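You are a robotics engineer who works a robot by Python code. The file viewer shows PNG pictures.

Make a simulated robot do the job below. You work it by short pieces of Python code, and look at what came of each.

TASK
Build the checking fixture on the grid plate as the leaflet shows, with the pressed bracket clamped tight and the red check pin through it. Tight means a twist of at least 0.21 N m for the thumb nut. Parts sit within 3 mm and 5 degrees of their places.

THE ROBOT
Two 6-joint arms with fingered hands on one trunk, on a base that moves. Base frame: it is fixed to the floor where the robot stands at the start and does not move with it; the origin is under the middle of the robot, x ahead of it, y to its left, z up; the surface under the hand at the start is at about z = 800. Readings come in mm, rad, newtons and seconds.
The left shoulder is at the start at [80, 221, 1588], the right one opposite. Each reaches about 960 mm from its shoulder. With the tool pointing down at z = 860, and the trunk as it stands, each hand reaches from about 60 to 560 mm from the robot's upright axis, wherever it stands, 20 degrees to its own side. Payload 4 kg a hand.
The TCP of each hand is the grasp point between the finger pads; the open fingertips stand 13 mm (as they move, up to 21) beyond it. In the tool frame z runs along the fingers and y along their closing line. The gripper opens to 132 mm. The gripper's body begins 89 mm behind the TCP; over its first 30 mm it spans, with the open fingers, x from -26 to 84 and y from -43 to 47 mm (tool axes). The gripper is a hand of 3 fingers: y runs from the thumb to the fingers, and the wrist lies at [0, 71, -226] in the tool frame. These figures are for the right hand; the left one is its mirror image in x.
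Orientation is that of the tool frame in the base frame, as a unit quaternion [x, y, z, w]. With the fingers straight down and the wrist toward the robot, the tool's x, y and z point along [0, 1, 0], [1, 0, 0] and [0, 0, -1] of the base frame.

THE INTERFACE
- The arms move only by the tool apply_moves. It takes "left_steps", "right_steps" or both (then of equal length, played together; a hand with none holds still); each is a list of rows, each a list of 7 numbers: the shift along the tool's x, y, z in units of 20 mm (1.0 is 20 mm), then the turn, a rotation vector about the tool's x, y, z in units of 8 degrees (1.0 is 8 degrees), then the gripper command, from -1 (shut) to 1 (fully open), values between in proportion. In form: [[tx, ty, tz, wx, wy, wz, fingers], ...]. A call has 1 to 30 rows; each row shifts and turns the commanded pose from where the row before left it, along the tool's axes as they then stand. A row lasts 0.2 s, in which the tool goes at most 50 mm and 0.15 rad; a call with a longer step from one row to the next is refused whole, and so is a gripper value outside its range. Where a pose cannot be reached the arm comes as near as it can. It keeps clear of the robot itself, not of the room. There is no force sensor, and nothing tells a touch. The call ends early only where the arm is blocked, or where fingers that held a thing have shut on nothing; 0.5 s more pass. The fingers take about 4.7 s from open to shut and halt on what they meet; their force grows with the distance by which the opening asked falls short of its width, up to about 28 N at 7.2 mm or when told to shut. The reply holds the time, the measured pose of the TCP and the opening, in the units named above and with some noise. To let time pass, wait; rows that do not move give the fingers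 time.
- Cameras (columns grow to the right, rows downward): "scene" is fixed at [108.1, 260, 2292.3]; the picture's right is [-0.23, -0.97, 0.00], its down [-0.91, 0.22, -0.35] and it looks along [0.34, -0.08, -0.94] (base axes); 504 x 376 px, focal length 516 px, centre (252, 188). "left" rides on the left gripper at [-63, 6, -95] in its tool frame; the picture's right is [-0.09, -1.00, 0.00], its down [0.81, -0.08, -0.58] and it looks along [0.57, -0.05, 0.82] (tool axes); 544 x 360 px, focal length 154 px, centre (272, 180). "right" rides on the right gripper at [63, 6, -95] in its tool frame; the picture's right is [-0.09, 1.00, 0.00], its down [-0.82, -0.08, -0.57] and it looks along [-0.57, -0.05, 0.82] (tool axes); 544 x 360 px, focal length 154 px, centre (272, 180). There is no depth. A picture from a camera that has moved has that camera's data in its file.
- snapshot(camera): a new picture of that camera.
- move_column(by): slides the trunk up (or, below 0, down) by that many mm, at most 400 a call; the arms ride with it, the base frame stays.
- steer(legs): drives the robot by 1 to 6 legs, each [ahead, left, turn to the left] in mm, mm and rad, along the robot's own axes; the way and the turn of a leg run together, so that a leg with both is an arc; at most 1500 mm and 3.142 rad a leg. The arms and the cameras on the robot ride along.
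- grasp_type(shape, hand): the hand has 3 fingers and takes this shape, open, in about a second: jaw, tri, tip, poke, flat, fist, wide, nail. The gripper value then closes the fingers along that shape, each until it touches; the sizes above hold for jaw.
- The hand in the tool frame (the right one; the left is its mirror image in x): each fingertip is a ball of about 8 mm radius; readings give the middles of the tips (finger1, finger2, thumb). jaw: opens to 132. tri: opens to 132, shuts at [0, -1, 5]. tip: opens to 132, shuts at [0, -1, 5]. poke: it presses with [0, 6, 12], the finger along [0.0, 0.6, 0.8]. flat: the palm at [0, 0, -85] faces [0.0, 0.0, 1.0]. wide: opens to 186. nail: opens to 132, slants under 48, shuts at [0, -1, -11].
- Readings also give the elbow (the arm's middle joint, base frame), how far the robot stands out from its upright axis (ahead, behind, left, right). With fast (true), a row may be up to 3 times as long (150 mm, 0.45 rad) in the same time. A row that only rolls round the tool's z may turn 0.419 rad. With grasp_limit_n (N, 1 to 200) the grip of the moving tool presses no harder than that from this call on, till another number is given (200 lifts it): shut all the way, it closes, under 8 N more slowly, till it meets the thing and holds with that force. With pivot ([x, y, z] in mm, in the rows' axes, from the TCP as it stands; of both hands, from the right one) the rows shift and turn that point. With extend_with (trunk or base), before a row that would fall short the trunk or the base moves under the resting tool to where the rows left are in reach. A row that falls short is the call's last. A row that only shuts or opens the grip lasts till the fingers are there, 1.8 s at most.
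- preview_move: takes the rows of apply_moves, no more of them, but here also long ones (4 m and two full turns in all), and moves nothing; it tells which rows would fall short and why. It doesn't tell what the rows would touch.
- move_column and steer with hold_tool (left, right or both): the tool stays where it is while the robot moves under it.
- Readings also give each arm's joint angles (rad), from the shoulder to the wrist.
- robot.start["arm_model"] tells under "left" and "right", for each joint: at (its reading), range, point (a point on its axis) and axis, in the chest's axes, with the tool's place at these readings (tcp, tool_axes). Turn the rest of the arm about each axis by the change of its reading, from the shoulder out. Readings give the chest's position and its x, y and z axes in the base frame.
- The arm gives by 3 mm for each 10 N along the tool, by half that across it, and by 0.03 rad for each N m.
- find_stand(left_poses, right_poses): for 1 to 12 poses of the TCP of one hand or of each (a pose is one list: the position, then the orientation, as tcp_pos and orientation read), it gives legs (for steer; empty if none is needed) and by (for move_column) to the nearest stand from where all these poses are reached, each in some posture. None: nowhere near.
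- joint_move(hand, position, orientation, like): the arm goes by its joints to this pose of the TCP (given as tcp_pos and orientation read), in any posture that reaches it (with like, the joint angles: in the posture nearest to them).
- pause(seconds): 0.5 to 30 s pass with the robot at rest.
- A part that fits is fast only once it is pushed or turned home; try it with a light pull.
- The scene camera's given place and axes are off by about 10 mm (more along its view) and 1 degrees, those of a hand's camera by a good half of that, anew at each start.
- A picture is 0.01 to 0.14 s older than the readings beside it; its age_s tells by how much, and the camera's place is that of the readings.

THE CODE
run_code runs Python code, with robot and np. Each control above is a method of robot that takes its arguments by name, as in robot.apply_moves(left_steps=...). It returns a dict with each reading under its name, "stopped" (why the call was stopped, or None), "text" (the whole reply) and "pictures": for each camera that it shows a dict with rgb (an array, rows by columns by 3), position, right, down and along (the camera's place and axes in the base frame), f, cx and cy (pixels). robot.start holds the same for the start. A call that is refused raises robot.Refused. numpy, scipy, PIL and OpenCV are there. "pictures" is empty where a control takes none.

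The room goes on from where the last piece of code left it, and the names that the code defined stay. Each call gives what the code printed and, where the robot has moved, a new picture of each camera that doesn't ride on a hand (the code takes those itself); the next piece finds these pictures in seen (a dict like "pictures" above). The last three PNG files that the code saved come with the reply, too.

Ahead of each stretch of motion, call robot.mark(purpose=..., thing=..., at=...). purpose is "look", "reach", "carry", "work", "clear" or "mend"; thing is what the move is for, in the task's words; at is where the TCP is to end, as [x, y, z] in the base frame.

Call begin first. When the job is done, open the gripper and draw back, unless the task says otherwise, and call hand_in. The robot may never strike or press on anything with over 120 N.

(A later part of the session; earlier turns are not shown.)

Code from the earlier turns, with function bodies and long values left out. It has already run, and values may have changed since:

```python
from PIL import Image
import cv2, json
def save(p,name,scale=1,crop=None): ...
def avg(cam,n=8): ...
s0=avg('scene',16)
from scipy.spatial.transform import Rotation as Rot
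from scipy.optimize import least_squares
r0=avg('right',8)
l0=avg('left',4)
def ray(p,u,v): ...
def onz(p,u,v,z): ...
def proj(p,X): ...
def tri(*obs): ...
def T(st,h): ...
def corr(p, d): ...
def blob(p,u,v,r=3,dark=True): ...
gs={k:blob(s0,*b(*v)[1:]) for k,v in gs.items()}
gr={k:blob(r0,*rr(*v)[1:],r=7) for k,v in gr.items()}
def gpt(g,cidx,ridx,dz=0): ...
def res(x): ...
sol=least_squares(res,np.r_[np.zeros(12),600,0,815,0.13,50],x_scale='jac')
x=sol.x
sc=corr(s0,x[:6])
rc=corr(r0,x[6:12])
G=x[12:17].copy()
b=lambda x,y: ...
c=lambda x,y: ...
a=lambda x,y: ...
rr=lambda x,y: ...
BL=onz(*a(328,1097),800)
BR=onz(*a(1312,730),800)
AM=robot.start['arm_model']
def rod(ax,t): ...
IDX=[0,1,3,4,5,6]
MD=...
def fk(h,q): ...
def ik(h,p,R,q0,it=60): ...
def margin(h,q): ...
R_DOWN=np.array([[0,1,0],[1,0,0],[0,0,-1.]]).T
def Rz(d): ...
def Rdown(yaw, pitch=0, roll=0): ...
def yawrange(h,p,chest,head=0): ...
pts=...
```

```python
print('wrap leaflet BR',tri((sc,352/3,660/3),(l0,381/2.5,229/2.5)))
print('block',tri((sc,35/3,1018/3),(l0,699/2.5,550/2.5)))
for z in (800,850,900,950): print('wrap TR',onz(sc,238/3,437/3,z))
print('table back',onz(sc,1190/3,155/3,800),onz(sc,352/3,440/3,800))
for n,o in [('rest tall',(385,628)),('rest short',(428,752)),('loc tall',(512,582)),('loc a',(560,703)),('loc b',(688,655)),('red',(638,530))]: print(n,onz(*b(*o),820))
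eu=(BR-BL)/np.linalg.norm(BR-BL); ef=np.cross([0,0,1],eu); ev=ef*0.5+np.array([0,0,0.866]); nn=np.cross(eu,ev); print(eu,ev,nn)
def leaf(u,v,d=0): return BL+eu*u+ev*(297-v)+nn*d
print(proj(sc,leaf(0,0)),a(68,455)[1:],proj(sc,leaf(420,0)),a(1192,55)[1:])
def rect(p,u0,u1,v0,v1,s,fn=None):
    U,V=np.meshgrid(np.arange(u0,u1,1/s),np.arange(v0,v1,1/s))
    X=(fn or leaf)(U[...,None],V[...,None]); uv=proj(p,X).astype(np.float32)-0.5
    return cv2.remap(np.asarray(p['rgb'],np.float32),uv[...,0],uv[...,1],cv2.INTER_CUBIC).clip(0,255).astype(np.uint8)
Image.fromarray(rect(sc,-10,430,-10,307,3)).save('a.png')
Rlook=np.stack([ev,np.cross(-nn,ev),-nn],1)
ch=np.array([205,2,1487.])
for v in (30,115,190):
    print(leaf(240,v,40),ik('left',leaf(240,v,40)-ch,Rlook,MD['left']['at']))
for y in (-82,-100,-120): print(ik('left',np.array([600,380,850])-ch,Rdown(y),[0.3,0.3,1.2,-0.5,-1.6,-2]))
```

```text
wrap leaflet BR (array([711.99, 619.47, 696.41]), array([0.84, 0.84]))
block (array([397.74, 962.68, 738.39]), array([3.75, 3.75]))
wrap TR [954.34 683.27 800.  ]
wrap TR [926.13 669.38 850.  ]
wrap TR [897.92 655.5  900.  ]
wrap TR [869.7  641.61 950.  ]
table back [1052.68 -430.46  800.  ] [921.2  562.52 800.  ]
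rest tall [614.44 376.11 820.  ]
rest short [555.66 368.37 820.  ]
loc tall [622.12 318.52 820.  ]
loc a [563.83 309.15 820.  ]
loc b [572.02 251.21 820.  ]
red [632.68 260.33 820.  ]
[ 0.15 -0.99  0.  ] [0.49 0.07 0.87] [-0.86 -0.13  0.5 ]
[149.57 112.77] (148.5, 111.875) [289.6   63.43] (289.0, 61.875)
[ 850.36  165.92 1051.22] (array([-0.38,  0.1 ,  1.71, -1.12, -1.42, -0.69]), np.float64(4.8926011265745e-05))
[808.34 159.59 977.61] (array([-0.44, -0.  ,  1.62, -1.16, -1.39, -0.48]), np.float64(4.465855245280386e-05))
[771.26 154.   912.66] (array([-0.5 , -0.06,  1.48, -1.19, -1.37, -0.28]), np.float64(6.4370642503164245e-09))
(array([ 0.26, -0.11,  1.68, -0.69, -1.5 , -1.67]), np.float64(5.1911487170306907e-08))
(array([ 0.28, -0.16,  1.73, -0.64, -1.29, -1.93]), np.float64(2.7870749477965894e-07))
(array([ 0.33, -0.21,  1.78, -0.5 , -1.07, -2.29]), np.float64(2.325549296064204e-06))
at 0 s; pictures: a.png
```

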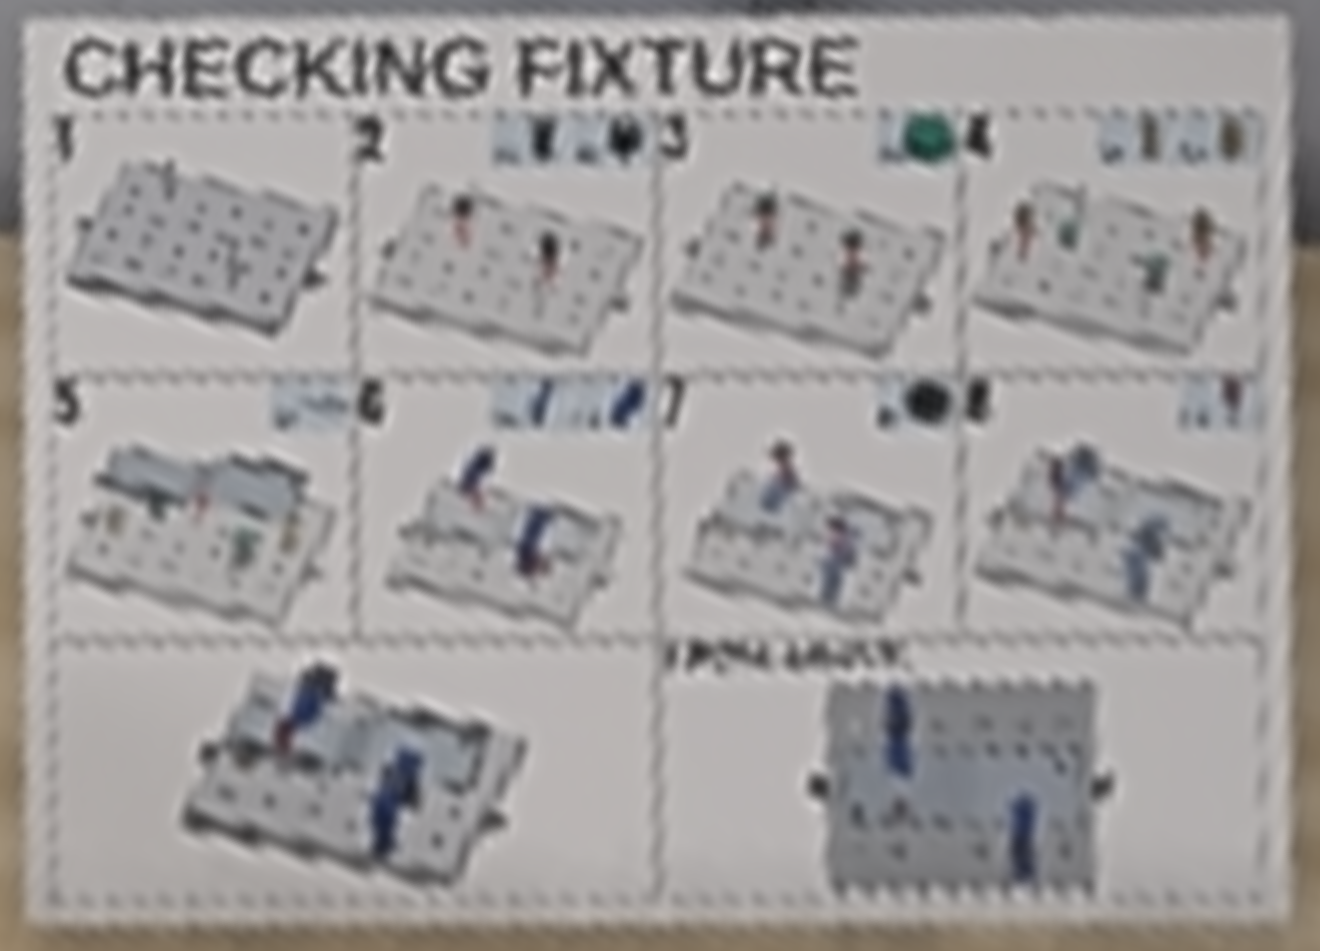

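```python
ST=dict(robot.start)
GRIP={'left':132.,'right':132.}
def upd(r,show=True):
    global ST
    ST.update({k:v for k,v in r.items() if k not in('pictures',)})
    if r.get('stopped'): print('STOPPED',r['stopped'])
    return r
def pose(h): return np.array(ST[h+'_tcp_pos'],float),Rot.from_quat(ST[h+'_orientation']).as_matrix()
def show(h):
    p,R=pose(h); print(h,'t',ST['time'],'p',p,'yaw %.1f'%np.degrees(np.arctan2(R[1,1],R[0,1])),'z',np.round(R[:,2],3).tolist(),'w',ST[h+'_width'],'tips',ST[h+'_fingertips'],'q',ST[h+'_joint angles'])
def gval(w): return float(np.clip(w/66-1,-1,1))
def path(h,wps,start=None):
    # wps: (pos,R,width,step mm) -> list of poses
    p,R=start or pose(h); w=GRIP[h]; out=[]
    for wp in wps:
        p2=np.array(wp[0],float) if wp[0] is not None else p; R2=wp[1] if wp[1] is not None else R; w2=wp[2] if len(wp)>2 and wp[2] is not None else w
        step=wp[3] if len(wp)>3 else 40
        rv=Rot.from_matrix(R.T@R2).as_rotvec()
        n=int(max(1,np.ceil(np.linalg.norm(p2-p)/step-1e-6),np.ceil(np.linalg.norm(rv)/0.145)))
        for i in range(1,n+1): out.append((p+(p2-p)*i/n,R@Rot.from_rotvec(rv*i/n).as_matrix(),w2))
        p,R,w=p2,R2,w2
    return out
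def torows(h,ps,start=None):
    p,R=start or pose(h);rows=[]
    for p2,R2,w in ps:
        rows.append([*map(float,R.T@(p2-p)/20),*map(float,np.degrees(Rot.from_matrix(R.T@R2).as_rotvec())/8),gval(w)]);p,R=p2,R2
    return rows
def chest(): return np.array(ST['chest position'],float),Rot.from_matrix(np.array(ST['chest axes']).T).as_matrix()
def check(h,ps,ch=None,q=None,verbose=True):
    c0,C=ch or chest(); q=np.array(ST[h+'_joint angles'])[IDX] if q is None else q; mm=9;we=0;dq=0
    for p,R,w in ps:
        q2,n=ik(h,C.T@(p-c0),C.T@R,q); mm=min(mm,margin(h,q2));we=max(we,n);dq=max(dq,np.abs(q2-q).max());q=q2
    if verbose: print('check',h,len(ps),'rows margin %.2f err %.4f maxdq %.2f'%(mm,we,dq),q)
    return we<5e-3
CMD={}
def go(h,wps,fromcmd=False,force=False,quiet=False,**kw):
    start=CMD[h] if fromcmd else pose(h)
    ps=path(h,wps,start)
    if not check(h,ps,verbose=not quiet) and not force: raise RuntimeError('path not reachable')
    rows=torows(h,ps,start)
    for i in range(0,len(rows),30):
        r=upd(robot.apply_moves(**{h+'_steps':rows[i:i+30]},**kw))
        if r.get('stopped'): print(r['text']);break
    CMD[h]=ps[-1][:2];GRIP[h]=ps[-1][2]
    if not quiet: show(h); print('   err',pose(h)[0]-CMD[h][0],np.degrees(Rot.from_matrix(pose(h)[1]@CMD[h][1].T).as_rotvec()))
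    return r
def mark(p,t,at): robot.mark(purpose=p,thing=t,at=[float(v) for v in at])
P1=leaf(270,25,40)
mark('look','leaflet',P1)
r=upd(robot.steer(legs=[[200,0,0]])); print(r['text'])
r=upd(robot.move_column(by=-100)); print(r['text'])
ps=path('left',[([670,450,1020],Rdown(-25,10,0)),(P1,Rlook)]); check('left',ps)
print(robot.preview_move(left_steps=torows('left',ps))['text'])
```

```text
time: 2.5
left_tcp_pos: [652.7, 624.2, 983.5]
left_orientation: [0.707, 0.707, -0.002, -0.001]
left_width: 131.8
left_shape: jaw
left_fingertips: [[-11.6, 74.5, 5.4], [11.6, 73.2, 5.6], [0.1, -75.0, 4.5]]
left_joint angles: [0.74, 0.7, 0.0, 0.648, -0.469, -1.868, -0.759]
left_elbow: [476.7, 402.3, 1324.9]
right_tcp_pos: [861.1, -252.9, 1049.8]
right_orientation: [0.707, 0.708, -0.003, -0.001]
right_width: 132.0
right_shape: jaw
right_fingertips: [[11.8, 73.6, 5.0], [-12.0, 73.9, 5.3], [-0.2, -75.5, 4.8]]
right_joint angles: [0.052, 0.955, 0.0, 0.358, -0.038, -2.012, -0.054]
right_elbow: [607.6, -237.8, 1403.2]
trunk travel left (down, up): [-840.0, 0.0]
robot x, y, heading: [198.6, 3.0, 0.002]
stands out: [790.0, 290.0, 679.0, 294.0]
chest position: [204.2, 1.6, 1587.7]
chest axes: [[1.0, 0.0, -0.0048], [0.0, 1.0, -0.0011], [0.0048, 0.0011, 1.0]]
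time: 4.4
left_tcp_pos: [651.1, 623.4, 885.0]
left_orientation: [0.707, 0.707, -0.001, -0.001]
left_width: 131.8
left_shape: jaw
left_fingertips: [[-11.6, 74.5, 5.4], [11.6, 73.2, 5.6], [0.1, -75.0, 4.5]]
left_joint angles: [0.74, 0.702, 0.0, 0.648, -0.469, -1.868, -0.759]
left_elbow: [477.3, 404.9, 1225.9]
right_tcp_pos: [857.6, -253.5, 950.7]
right_orientation: [0.707, 0.708, -0.003, -0.001]
right_width: 132.0
right_shape: jaw
right_fingertips: [[11.8, 73.6, 5.0], [-12.0, 73.9, 5.3], [-0.2, -75.5, 4.8]]
right_joint angles: [0.052, 0.958, 0.0, 0.351, -0.038, -2.009, -0.056]
right_elbow: [606.6, -238.3, 1300.3]
trunk travel left (down, up): [-740.0, 100.0]
robot x, y, heading: [198.4, 3.0, 0.002]
stands out: [788.0, 290.0, 679.0, 295.0]
chest position: [203.2, 1.4, 1487.7]
chest axes: [[1.0, 0.0001, -0.0031], [-0.0001, 1.0, -0.0009], [0.0031, 0.0009, 1.0]]
check left 16 rows margin 0.00 err 0.3645 maxdq 0.28 [-0.43  0.16  1.66 -1.13 -1.47 -0.66]
left hand would fall short: row 2, 3, 4, 5, 6 (row 2: joint 5 at its end (1 is at the shoulder); short by 29.0 mm and 0.052 rad; another posture of the arm reaches the last pose; with extend_with the robot looks for a place from which the rows are in reach)
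left fingertips at the last pose, as now bent (base frame): [[865.0, 62.0, 1045.0], [877.0, 64.0, 1066.0], [848.0, 210.0, 1056.0]]
at 4 s; pictures: scene
```

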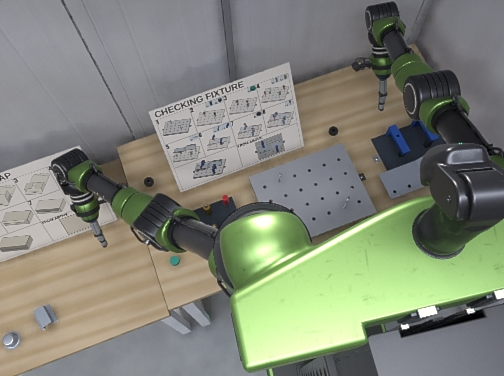

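```python
def resample(dense,start,step=45,ang=0.14):
    # dense: list of (p,R,w); equalise so that each row keeps within limits
    ds=[];p,R=start
    for p2,R2,w in dense:
        ds.append(max(np.linalg.norm(p2-p)/step,np.linalg.norm(cv2.Rodrigues(R.T@R2)[0])/ang));p,R=p2,R2
    s=np.cumsum(ds);n=int(np.ceil(s[-1]));idx=[int(np.argmin(np.abs(s-s[-1]*i/n))) for i in range(1,n+1)];idx[-1]=len(dense)-1
    return [dense[i] for i in idx]
def jpath(h,p2,R2,w=None,q1=None,lift=0):
    c0,C=chest();p0,R0=pose(h);q0,_=ik(h,C.T@(p0-c0),C.T@R0,np.array(ST[h+'_joint angles'])[IDX])
    q1,n=ik(h,C.T@(np.array(p2)-c0),C.T@R2,q0 if q1 is None else q1,200); assert n<1e-3,(n,q1)
    w=GRIP[h] if w is None else w;d=[]
    for s in np.linspace(0,1,400)[1:]:
        t,R,_,_=fk(h,q0+(q1-q0)*s); d.append((c0+C@t+[0,0,lift*np.sin(np.pi*s)],C@R,w))
    d[-1]=(np.array(p2,float),R2,w)
    return resample(d,(p0,R0))
def run(h,ps,start=None,force=False,**kw):
    if not check(h,ps) and not force: raise RuntimeError('path not reachable')
    rows=torows(h,ps,start)
    for i in range(0,len(rows),30):
        r=upd(robot.apply_moves(**{h+'_steps':rows[i:i+30]},**kw))
        if r.get('stopped'): print(r['text']);break
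    CMD[h]=ps[-1][:2];GRIP[h]=ps[-1][2]
    show(h); print('   err',pose(h)[0]-CMD[h][0],np.degrees(Rot.from_matrix(pose(h)[1]@CMD[h][1].T).as_rotvec()))
    return r
HP=np.array([[12,82,13],[-12,82,13],[0,-84,13],[-90,6,-80],[0,0,0]])
ps=jpath('left',P1,Rlook,lift=10)
cl=[((p+HP@R.T-BL)@nn).min() for p,R,w in ps]; print(np.array(cl)); print(np.array([(p+HP@R.T)[:,2].min() for p,R,w in ps]))
if min(cl)>20:
    r=run('left',ps)
    l1=avg('left',8); save(l1,'a.png',3); Image.fromarray(rect(l1,100,420,20,215,5)).save('b.png')
```

```text
[-33.99 -55.57 -72.76 -86.28 -94.7  -98.79 -98.14 -93.   -83.24 -69.42 -51.27 -28.85  -2.3   27.  ]
[ 873.34  877.03  882.92  891.27  901.03  912.99  925.78  940.04  955.67  970.5   986.29  996.37 1006.61 1017.61]
at 4 s; pictures: none, as the robot has not moved
```

```python
from scipy.interpolate import CubicSpline, PchipInterpolator
def jpath(h,wps,w=None,q1=None):
    c0,C=chest();p0,R0=pose(h);q,_=ik(h,C.T@(p0-c0),C.T@R0,np.array(ST[h+'_joint angles'])[IDX]);Q=[q]
    for p2,R2 in wps:
        q,n=ik(h,C.T@(np.array(p2)-c0),C.T@R2,q if q1 is None else q1,200); assert n<1e-3,(n,q);Q.append(q)
    Q=np.array(Q);s=np.r_[0,np.cumsum(np.linalg.norm(np.diff(Q,axis=0),axis=1)**0.5)]
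    f=CubicSpline(s/s[-1],Q,bc_type='natural')
    w=GRIP[h] if w is None else w;d=[]
    for s in np.linspace(0,1,600)[1:]:
        t,R,_,_=fk(h,f(s)); d.append((c0+C@t,C@R,w))
    d[-1]=(np.array(p2,float),R2,w)
    return resample(d,(p0,R0))
def leafclear(ps,HP=HP):
    out=[]
    for p,R,w in ps:
        X=p+HP@R.T-BL;u=X@eu;v=X@ev;d=X@nn
        out.append(np.sqrt((u-u.clip(0,420))**2+(v-v.clip(0,302))**2+d**2).min())
    return np.array(out)
ps=jpath('left',[([680,400,1000],Rdown(-50,0,30)),(P1,Rlook)])
print(Rdown(-82,0,60)[:,2],Rlook[:,2])
cl=leafclear(ps); print(cl,np.array([((p+HP@R.T-BL)@nn).min() for p,R,w in ps])); print(np.array([p for p,R,w in ps])); print(np.array([(p+HP@R.T)[:,2].min() for p,R,w in ps]))
check('left',ps)
```

```text
[ 0.86  0.12 -0.5 ] [ 0.86  0.13 -0.5 ]
[169.95 146.89 107.29  71.62  55.76  60.9   75.21  77.27  68.45  56.47  45.09  36.07  29.58  26.52  27.  ] [-18.57 -17.04  -5.79  13.36  37.35  60.32  75.21  77.27  68.45  56.47  45.09  36.07  29.58  26.52  27.  ]
[[ 665.76  600.31  883.49]
 [ 673.85  572.53  888.5 ]
 [ 675.89  541.05  900.21]
 [ 673.21  507.86  918.1 ]
 [ 668.55  474.34  941.18]
 [ 666.53  442.68  966.56]
 [ 672.66  413.73  990.14]
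 [ 691.22  385.09 1008.92]
 [ 719.75  354.24 1021.92]
 [ 749.23  322.59 1030.36]
 [ 777.04  289.13 1036.62]
 [ 801.56  254.6  1041.7 ]
 [ 823.92  216.6  1046.48]
 [ 842.43  177.43 1051.01]
 [ 857.3   136.62 1055.55]]
[ 868.57  872.22  883.36  901.47  925.52  952.    973.72  990.89 1002.85 1010.9  1017.2  1022.61 1020.83 1018.97 1017.61]
check left 15 rows margin 0.13 err 0.0001 maxdq 0.22 [-0.43  0.16  1.66 -1.13 -1.47 -0.66]
at 4 s; pictures: none, as the robot has not moved
```

```python
r=run('left',ps)
l1=avg('left',8); save(l1,'a.png',3); Image.fromarray(rect(l1,100,420,20,215,5)).save('b.png')
```

```text
check left 15 rows margin 0.13 err 0.0001 maxdq 0.22 [-0.43  0.16  1.66 -1.13 -1.47 -0.66]
left t 8.6 p [ 855.1  134.6 1060.2] yaw -81.5 z [0.855, 0.128, -0.503] w 131.8 tips [[-11.6, 74.5, 5.4], [11.6, 73.2, 5.6], [0.1, -75.0, 4.5]] q [-0.442, 0.147, 0.0, 1.689, -1.133, -1.484, -0.681]
   err [-2.2  -2.02  4.65] [-0.01  0.18 -0.08]
at 9 s; pictures: scene, a.png, b.png
```

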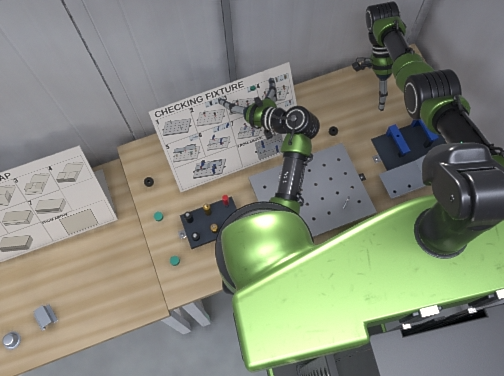

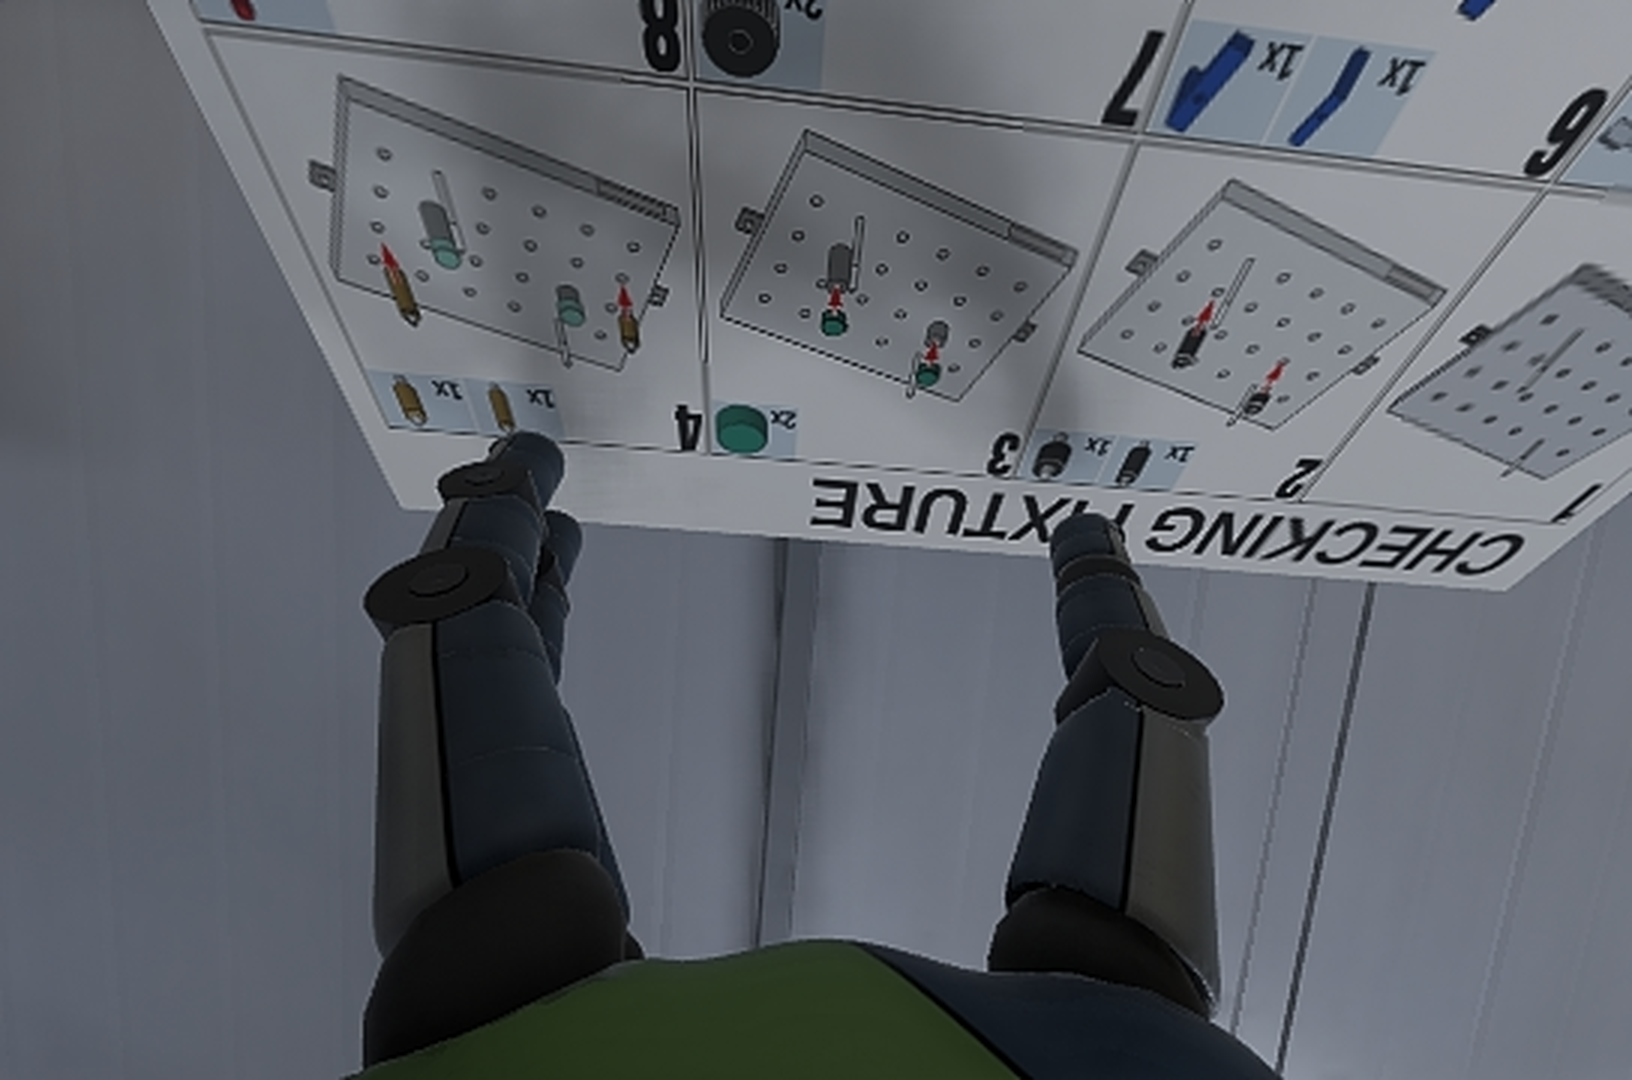

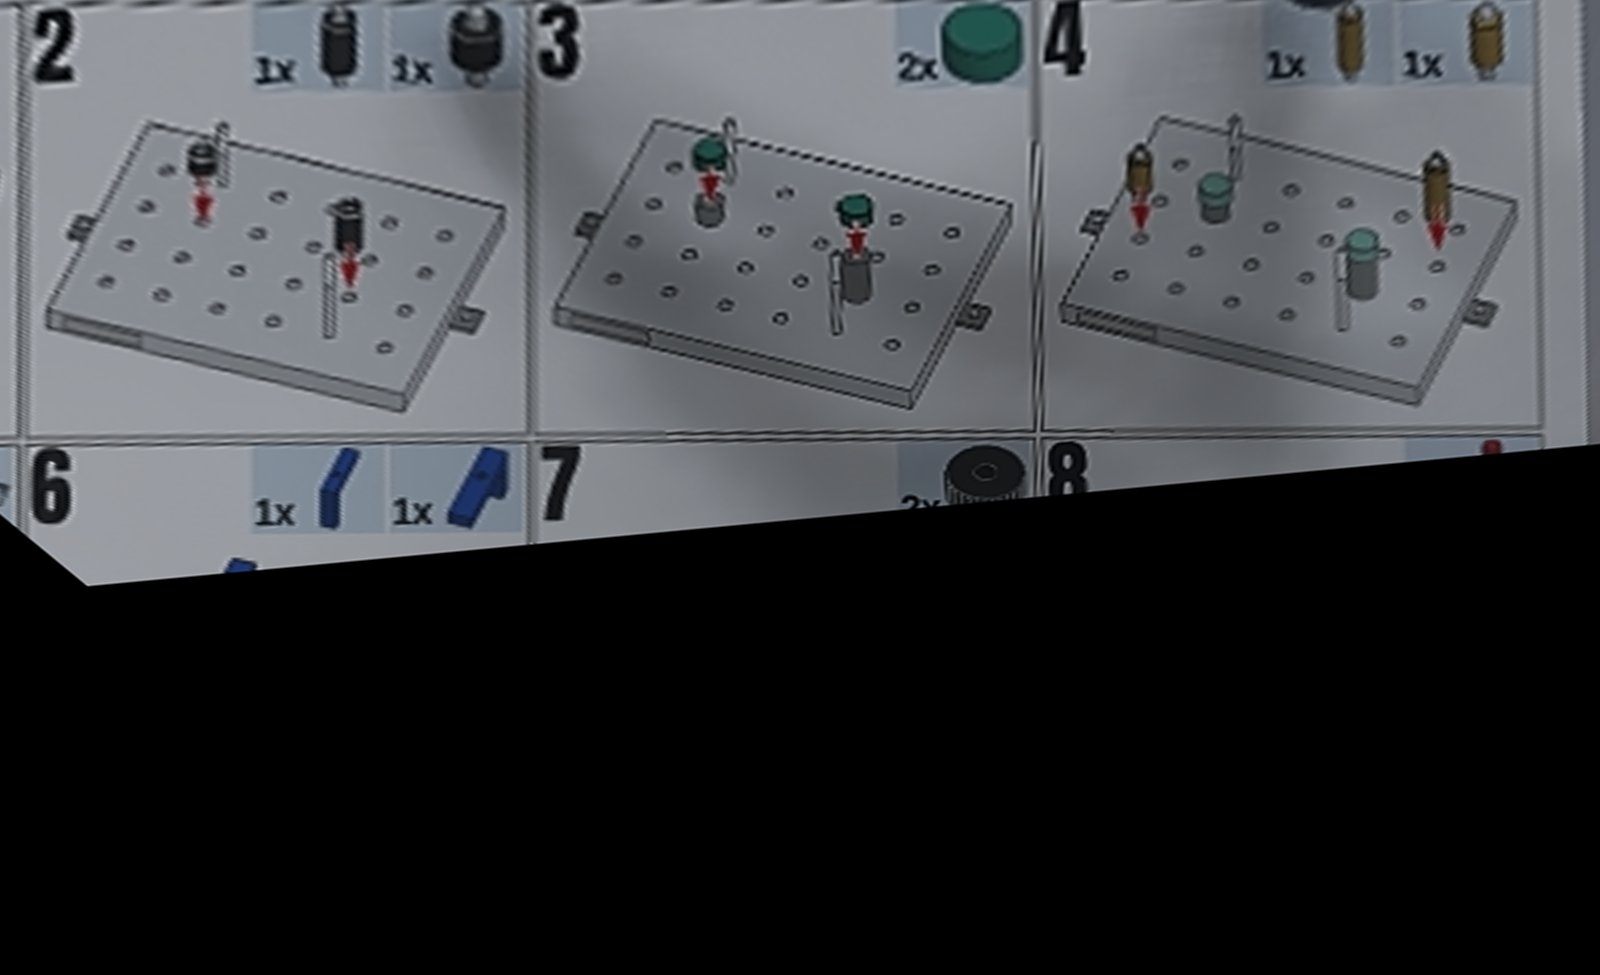

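```python
Image.fromarray(rect(l1,305,415,15,105,14)).save('c.png')
R2=Rdown(-81.5,0,40); cam=leaf(215,186,150); P2=cam-R2@np.array([-63,6,-95]); print(P2,(P2-BL)@nn)
print(leafclear(path('left',[(P2,R2)])))
mark('look','leaflet',P2)
go('left',[(P2,R2)])
l2=avg('left',8); save(l2,'a.png',3); Image.fromarray(rect(l2,0,420,100,297,4.5)).save('b.png')
```

```text
[782.55 186.93 938.85] 39.172440666967816
[29.21 27.   24.91 22.93]
check left 4 rows margin 0.52 err 0.0000 maxdq 0.06 [-0.32  0.03  1.65 -0.92 -1.48 -0.85]
left t 10.0 p [785.  186.2 935.4] yaw -81.7 z [0.643, 0.089, -0.761] w 131.8 tips [[-11.6, 74.5, 5.4], [11.6, 73.2, 5.6], [0.1, -75.0, 4.5]] q [-0.326, 0.016, 0.0, 1.655, -0.925, -1.478, -0.831]
   err [ 2.45 -0.73 -3.45] [-0.3  -0.49 -0.2 ]
at 10 s; pictures: scene, c.png, a.png, b.png
```

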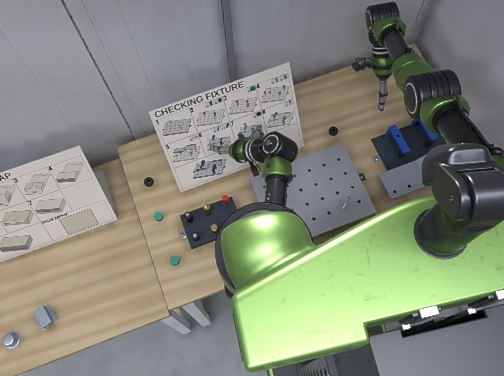

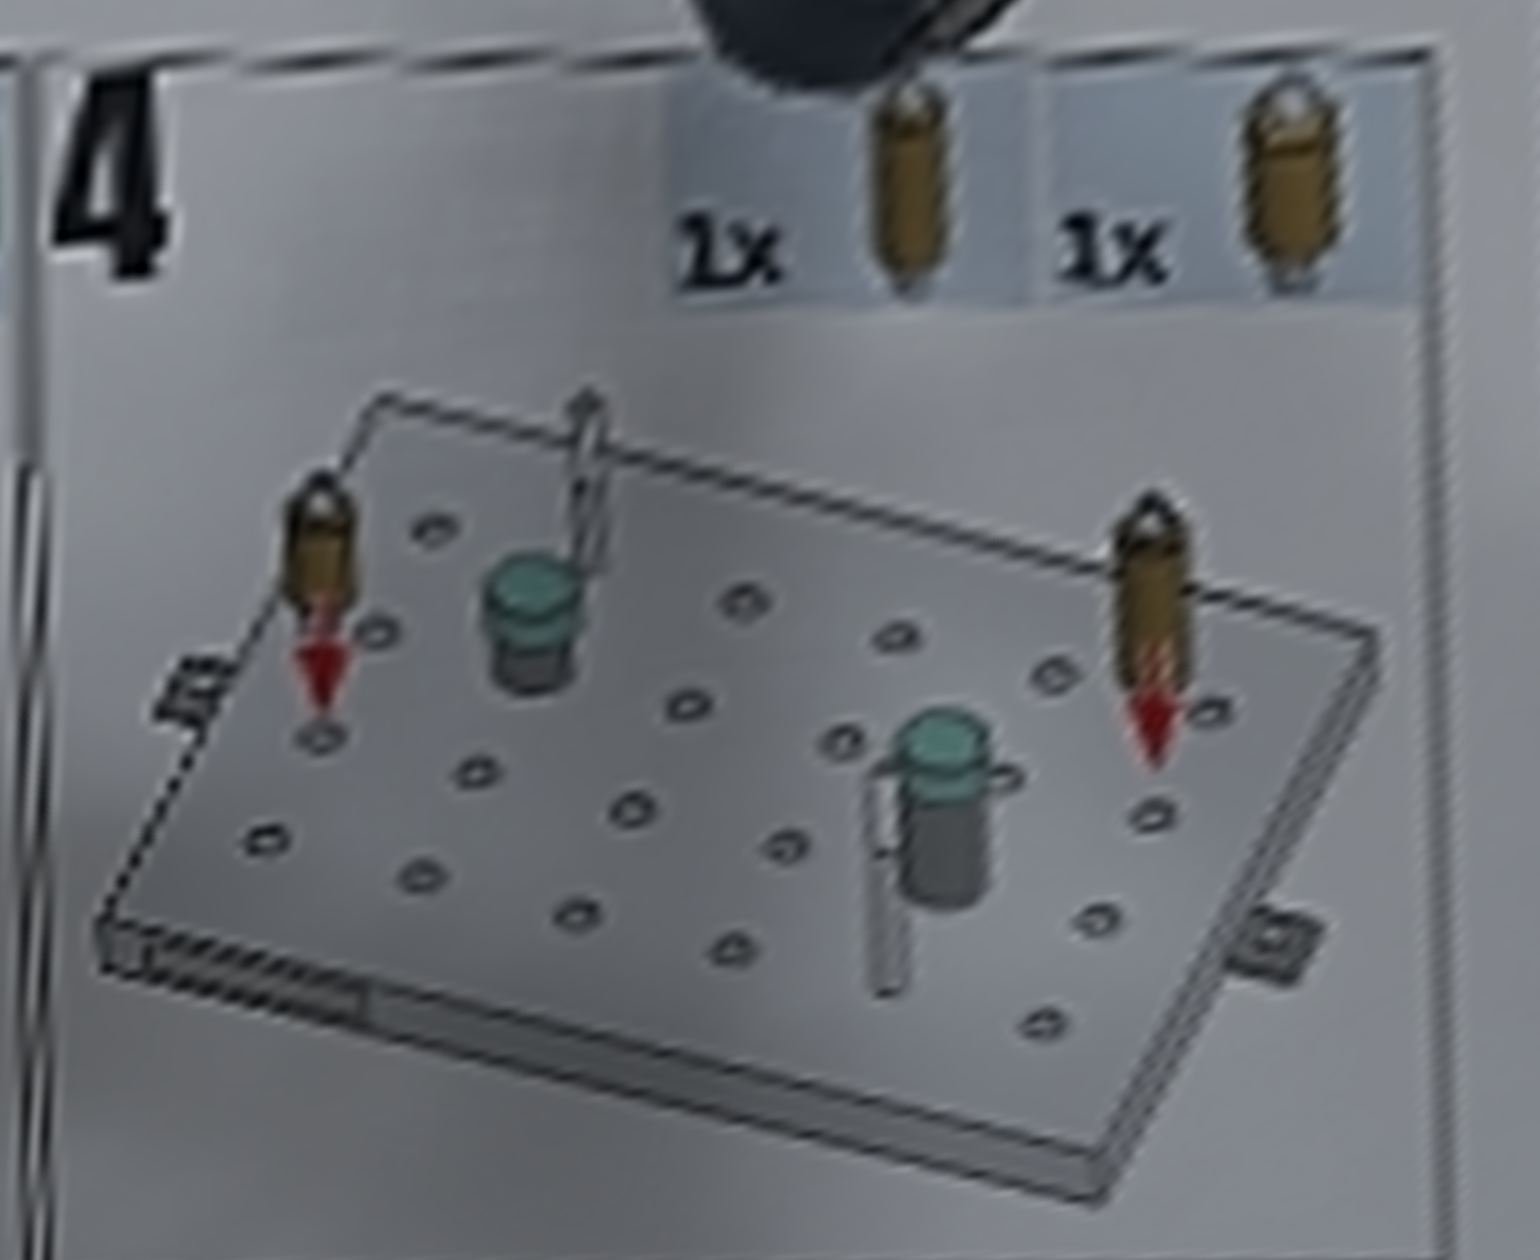

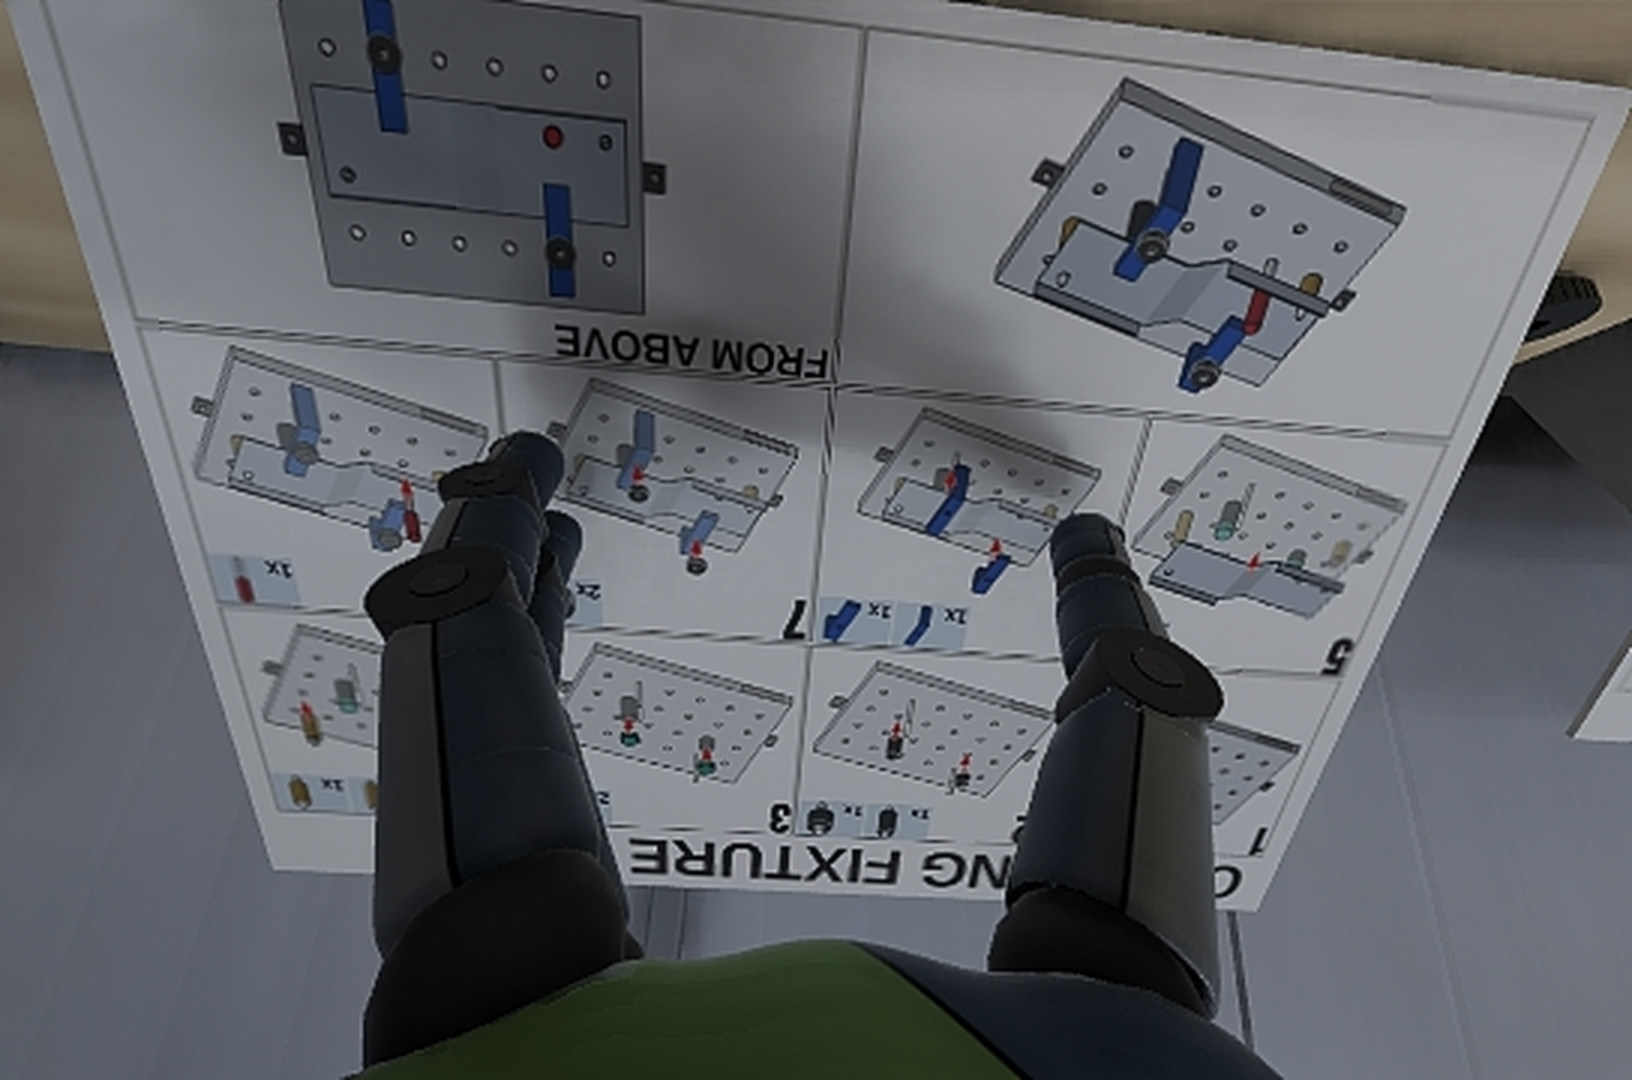

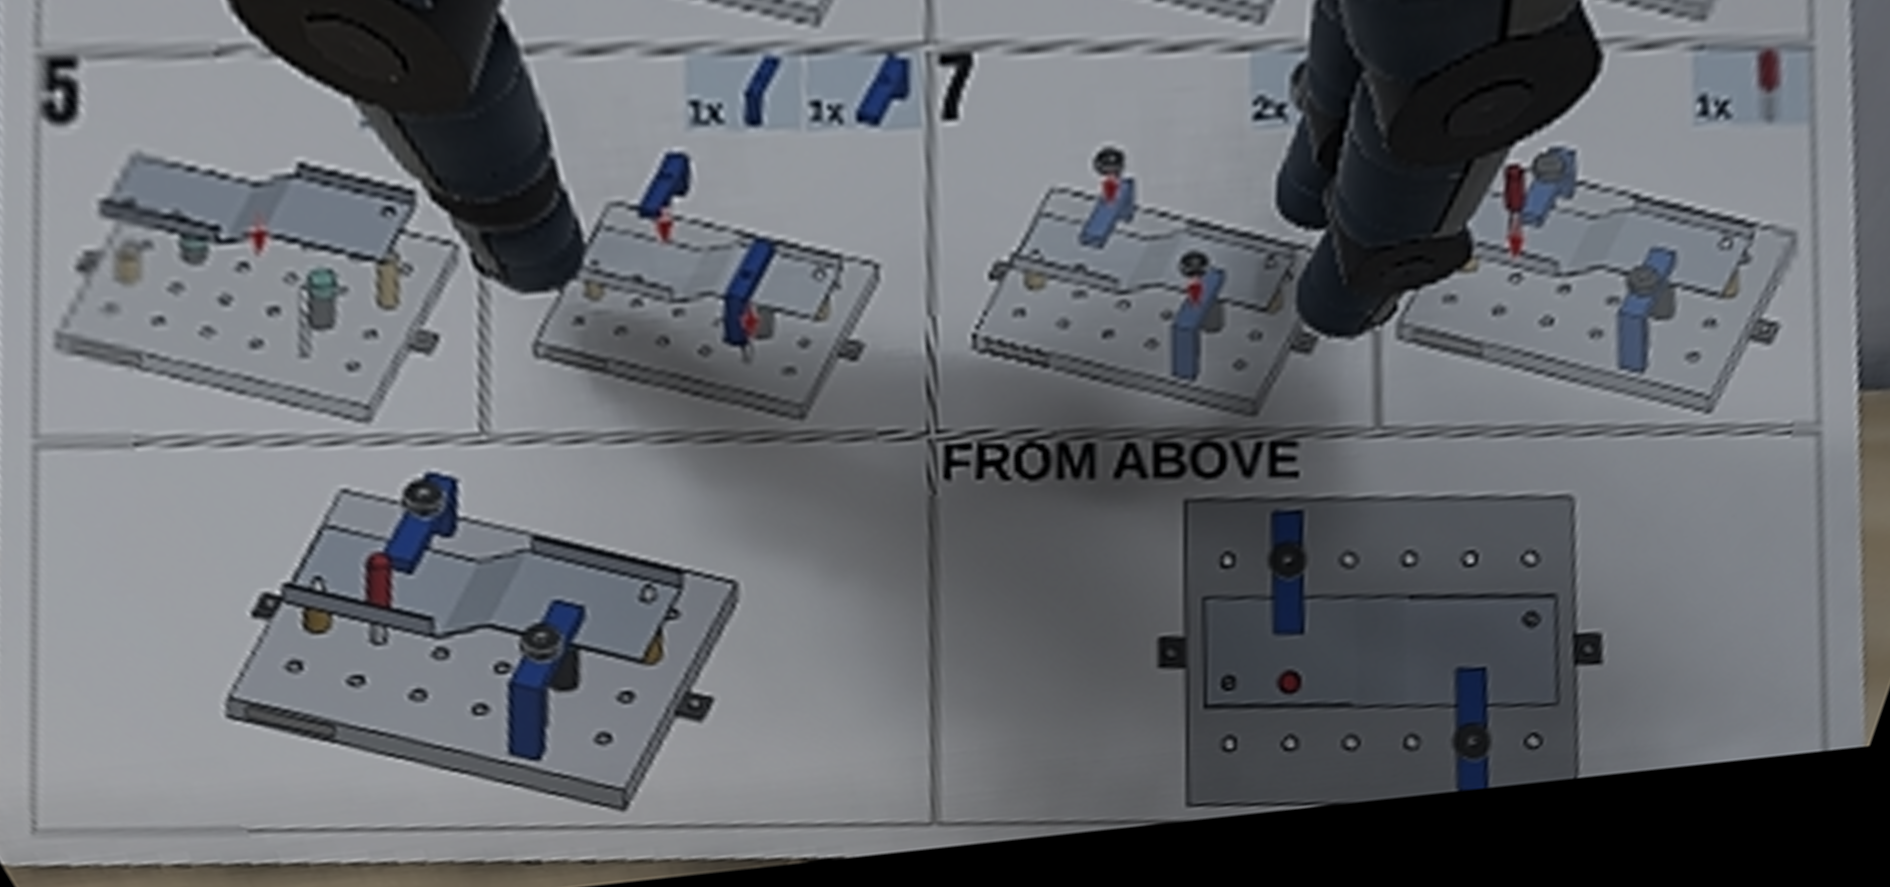

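```python
def camM(p):
    M=np.stack([p['right'],p['down'],p['along']],1); U,_,Vt=np.linalg.svd(M); return U@Vt
MT={}
for h,p in (('left',l0),('right',r0)):
    t,R=T(robot.start,h);R=R.as_matrix()
    MT[h]=(R.T@(p['position']-t),R.T@camM(p)); print(h,MT[h][0]); print(np.round(MT[h][1].T,4).tolist())
def tcpof(h,p):
    R=camM(p)@MT[h][1].T; return p['position']-R@MT[h][0],R
for p,P,R_ in ((l1,P1,Rlook),(l2,P2,R2)):
    t,R=tcpof('left',p); print(t,t-P,np.degrees(Rot.from_matrix(R@R_.T).as_rotvec()))
for i in range(6):
    p=robot.snapshot(camera='left')['pictures']['left']; print(p['position'],np.round(p['along'],4).tolist())
print(r.keys()); print(ST['left_orientation'],ST['chest position'],ST['chest axes'])
Image.fromarray(rect(l2,40,180,195,290,11)).save('a.png');Image.fromarray(rect(l2,245,365,200,285,12)).save('b.png')
```

```text
left [-61.9    3.73 -96.11]
[[-0.0919, -0.9958, 0.0039], [0.8145, -0.0774, -0.575], [0.5728, -0.0497, 0.8182]]
right [ 63.93   6.66 -95.02]
[[-0.0938, 0.9956, -0.0019], [-0.8157, -0.0779, -0.5732], [-0.5708, -0.0522, 0.8194]]
[ 855.33  132.34 1057.87] [-1.97 -4.28  2.32] [-0.12  0.22  0.12]
[784.33 184.64 934.2 ] [ 1.78 -2.29 -4.64] [-0.16 -0.37  0.11]
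[676.7 164.7 967.4] [0.9481, 0.1928, -0.2529]
[676.7 164.7 967.4] [0.9481, 0.1928, -0.2529]
[676.7 164.7 967.4] [0.9481, 0.1928, -0.2529]
[676.7 164.7 967.4] [0.9481, 0.1928, -0.2529]
[676.7 164.7 967.4] [0.9481, 0.1928, -0.2529]
[676.7 164.7 967.4] [0.9481, 0.1928, -0.2529]
dict_keys(['stopped', 'text', 'time', 'left_tcp_pos', 'left_orientation', 'left_width', 'left_shape', 'left_fingertips', 'left_joint angles', 'left_elbow', 'right_tcp_pos', 'right_orientation', 'right_width', 'right_shape', 'right_fingertips', 'right_joint angles', 'right_elbow', "left joints allow a turn about the tool's z of", 'trunk travel left (down, up)', 'robot x, y, heading', 'stands out', 'chest position', 'chest axes', 'pictures'])
[0.936, 0.069, 0.345, -0.022] [202.6, 0.1, 1487.0] [[1.0, 0.0001, -0.003], [-0.0001, 1.0, 0.0003], [0.003, -0.0003, 1.0]]
at 10 s; pictures: a.png, b.png
```

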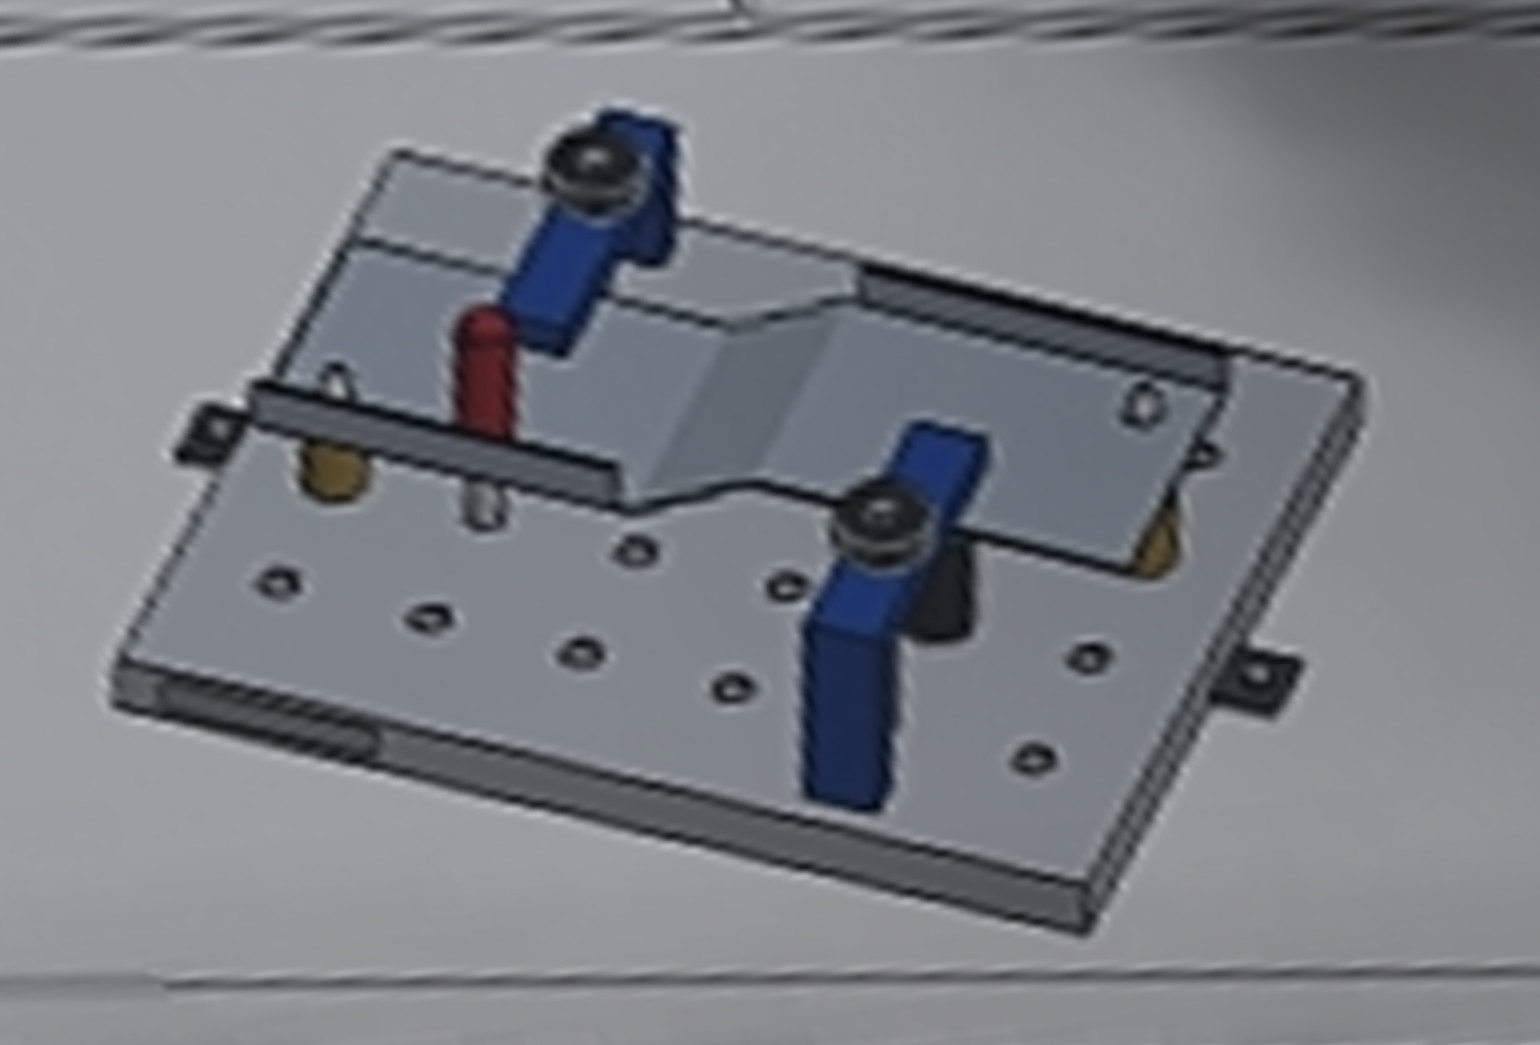

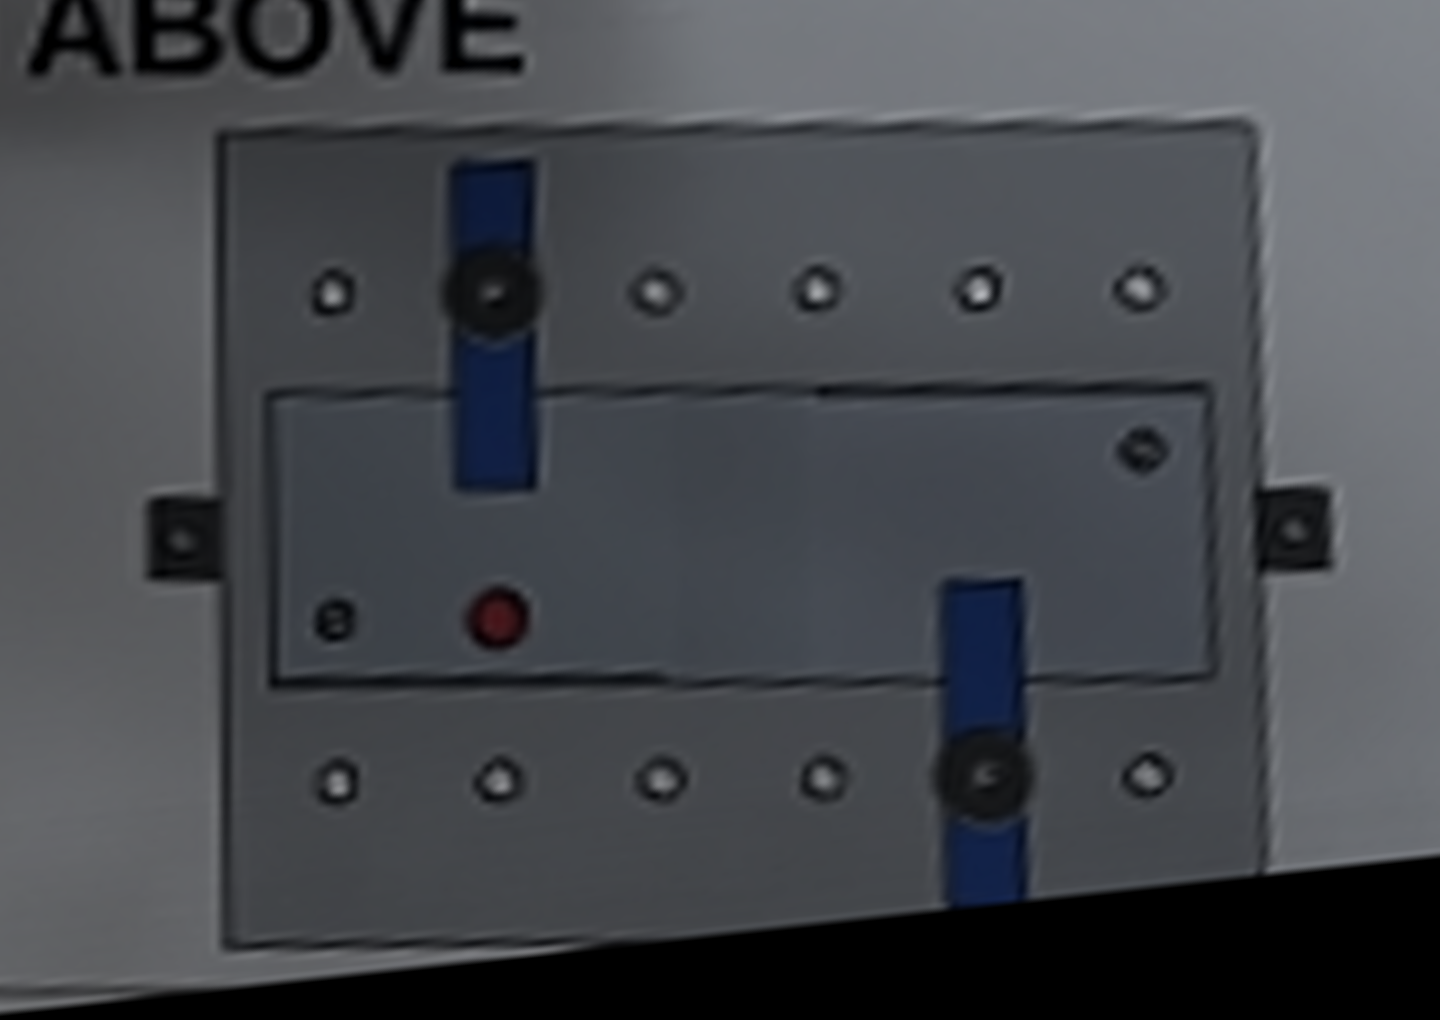

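```python
az=np.radians(5.4);ti=np.radians(35)
Mr=np.array([[-np.sin(az),np.cos(az),0],[-np.cos(ti)*np.cos(az),-np.cos(ti)*np.sin(az),-np.sin(ti)],[-np.sin(ti)*np.cos(az),-np.sin(ti)*np.sin(az),np.cos(ti)]]).T
Ml=np.diag([-1,1,1])@Mr@np.diag([-1,1,1])
MT={'left':(np.array([-63,6,-95.]),Ml),'right':(np.array([63,6,-95.]),Mr)}
P3=np.array([560,365,915.]);R3=Rdown(-82)
mark('reach','short black rest',P3)
ps=path('left',[(P3,R3,64,42)]);print(leafclear(ps))
go('left',[(P3,R3,64,42)])
l3=avg('left',8); save(l3,'a.png',3); t,R=tcpof('left',l3); print(t,np.degrees(Rot.from_matrix(R@R3.T).as_rotvec()))
```

```text
[ 41.92  64.24  86.75 109.45 132.34 155.41 178.67]
check left 7 rows margin 0.36 err 0.0000 maxdq 0.14 [ 0.25 -0.21  1.97 -0.69 -1.65 -1.78]
left t 12.2 p [559.2 365.2 919.3] yaw -81.5 z [-0.006, 0.004, -1.0] w 63.5 tips [[-12.0, 39.4, 5.3], [12.4, 40.5, 5.2], [0.6, -40.5, 3.8]] q [0.248, -0.215, 0.0, 1.99, -0.702, -1.665, -1.782]
   err [-0.8  0.2  4.3] [0.2  0.36 0.49]
[559.91 365.33 919.98] [0.26 0.27 0.37]
at 12 s; pictures: scene, a.png
```

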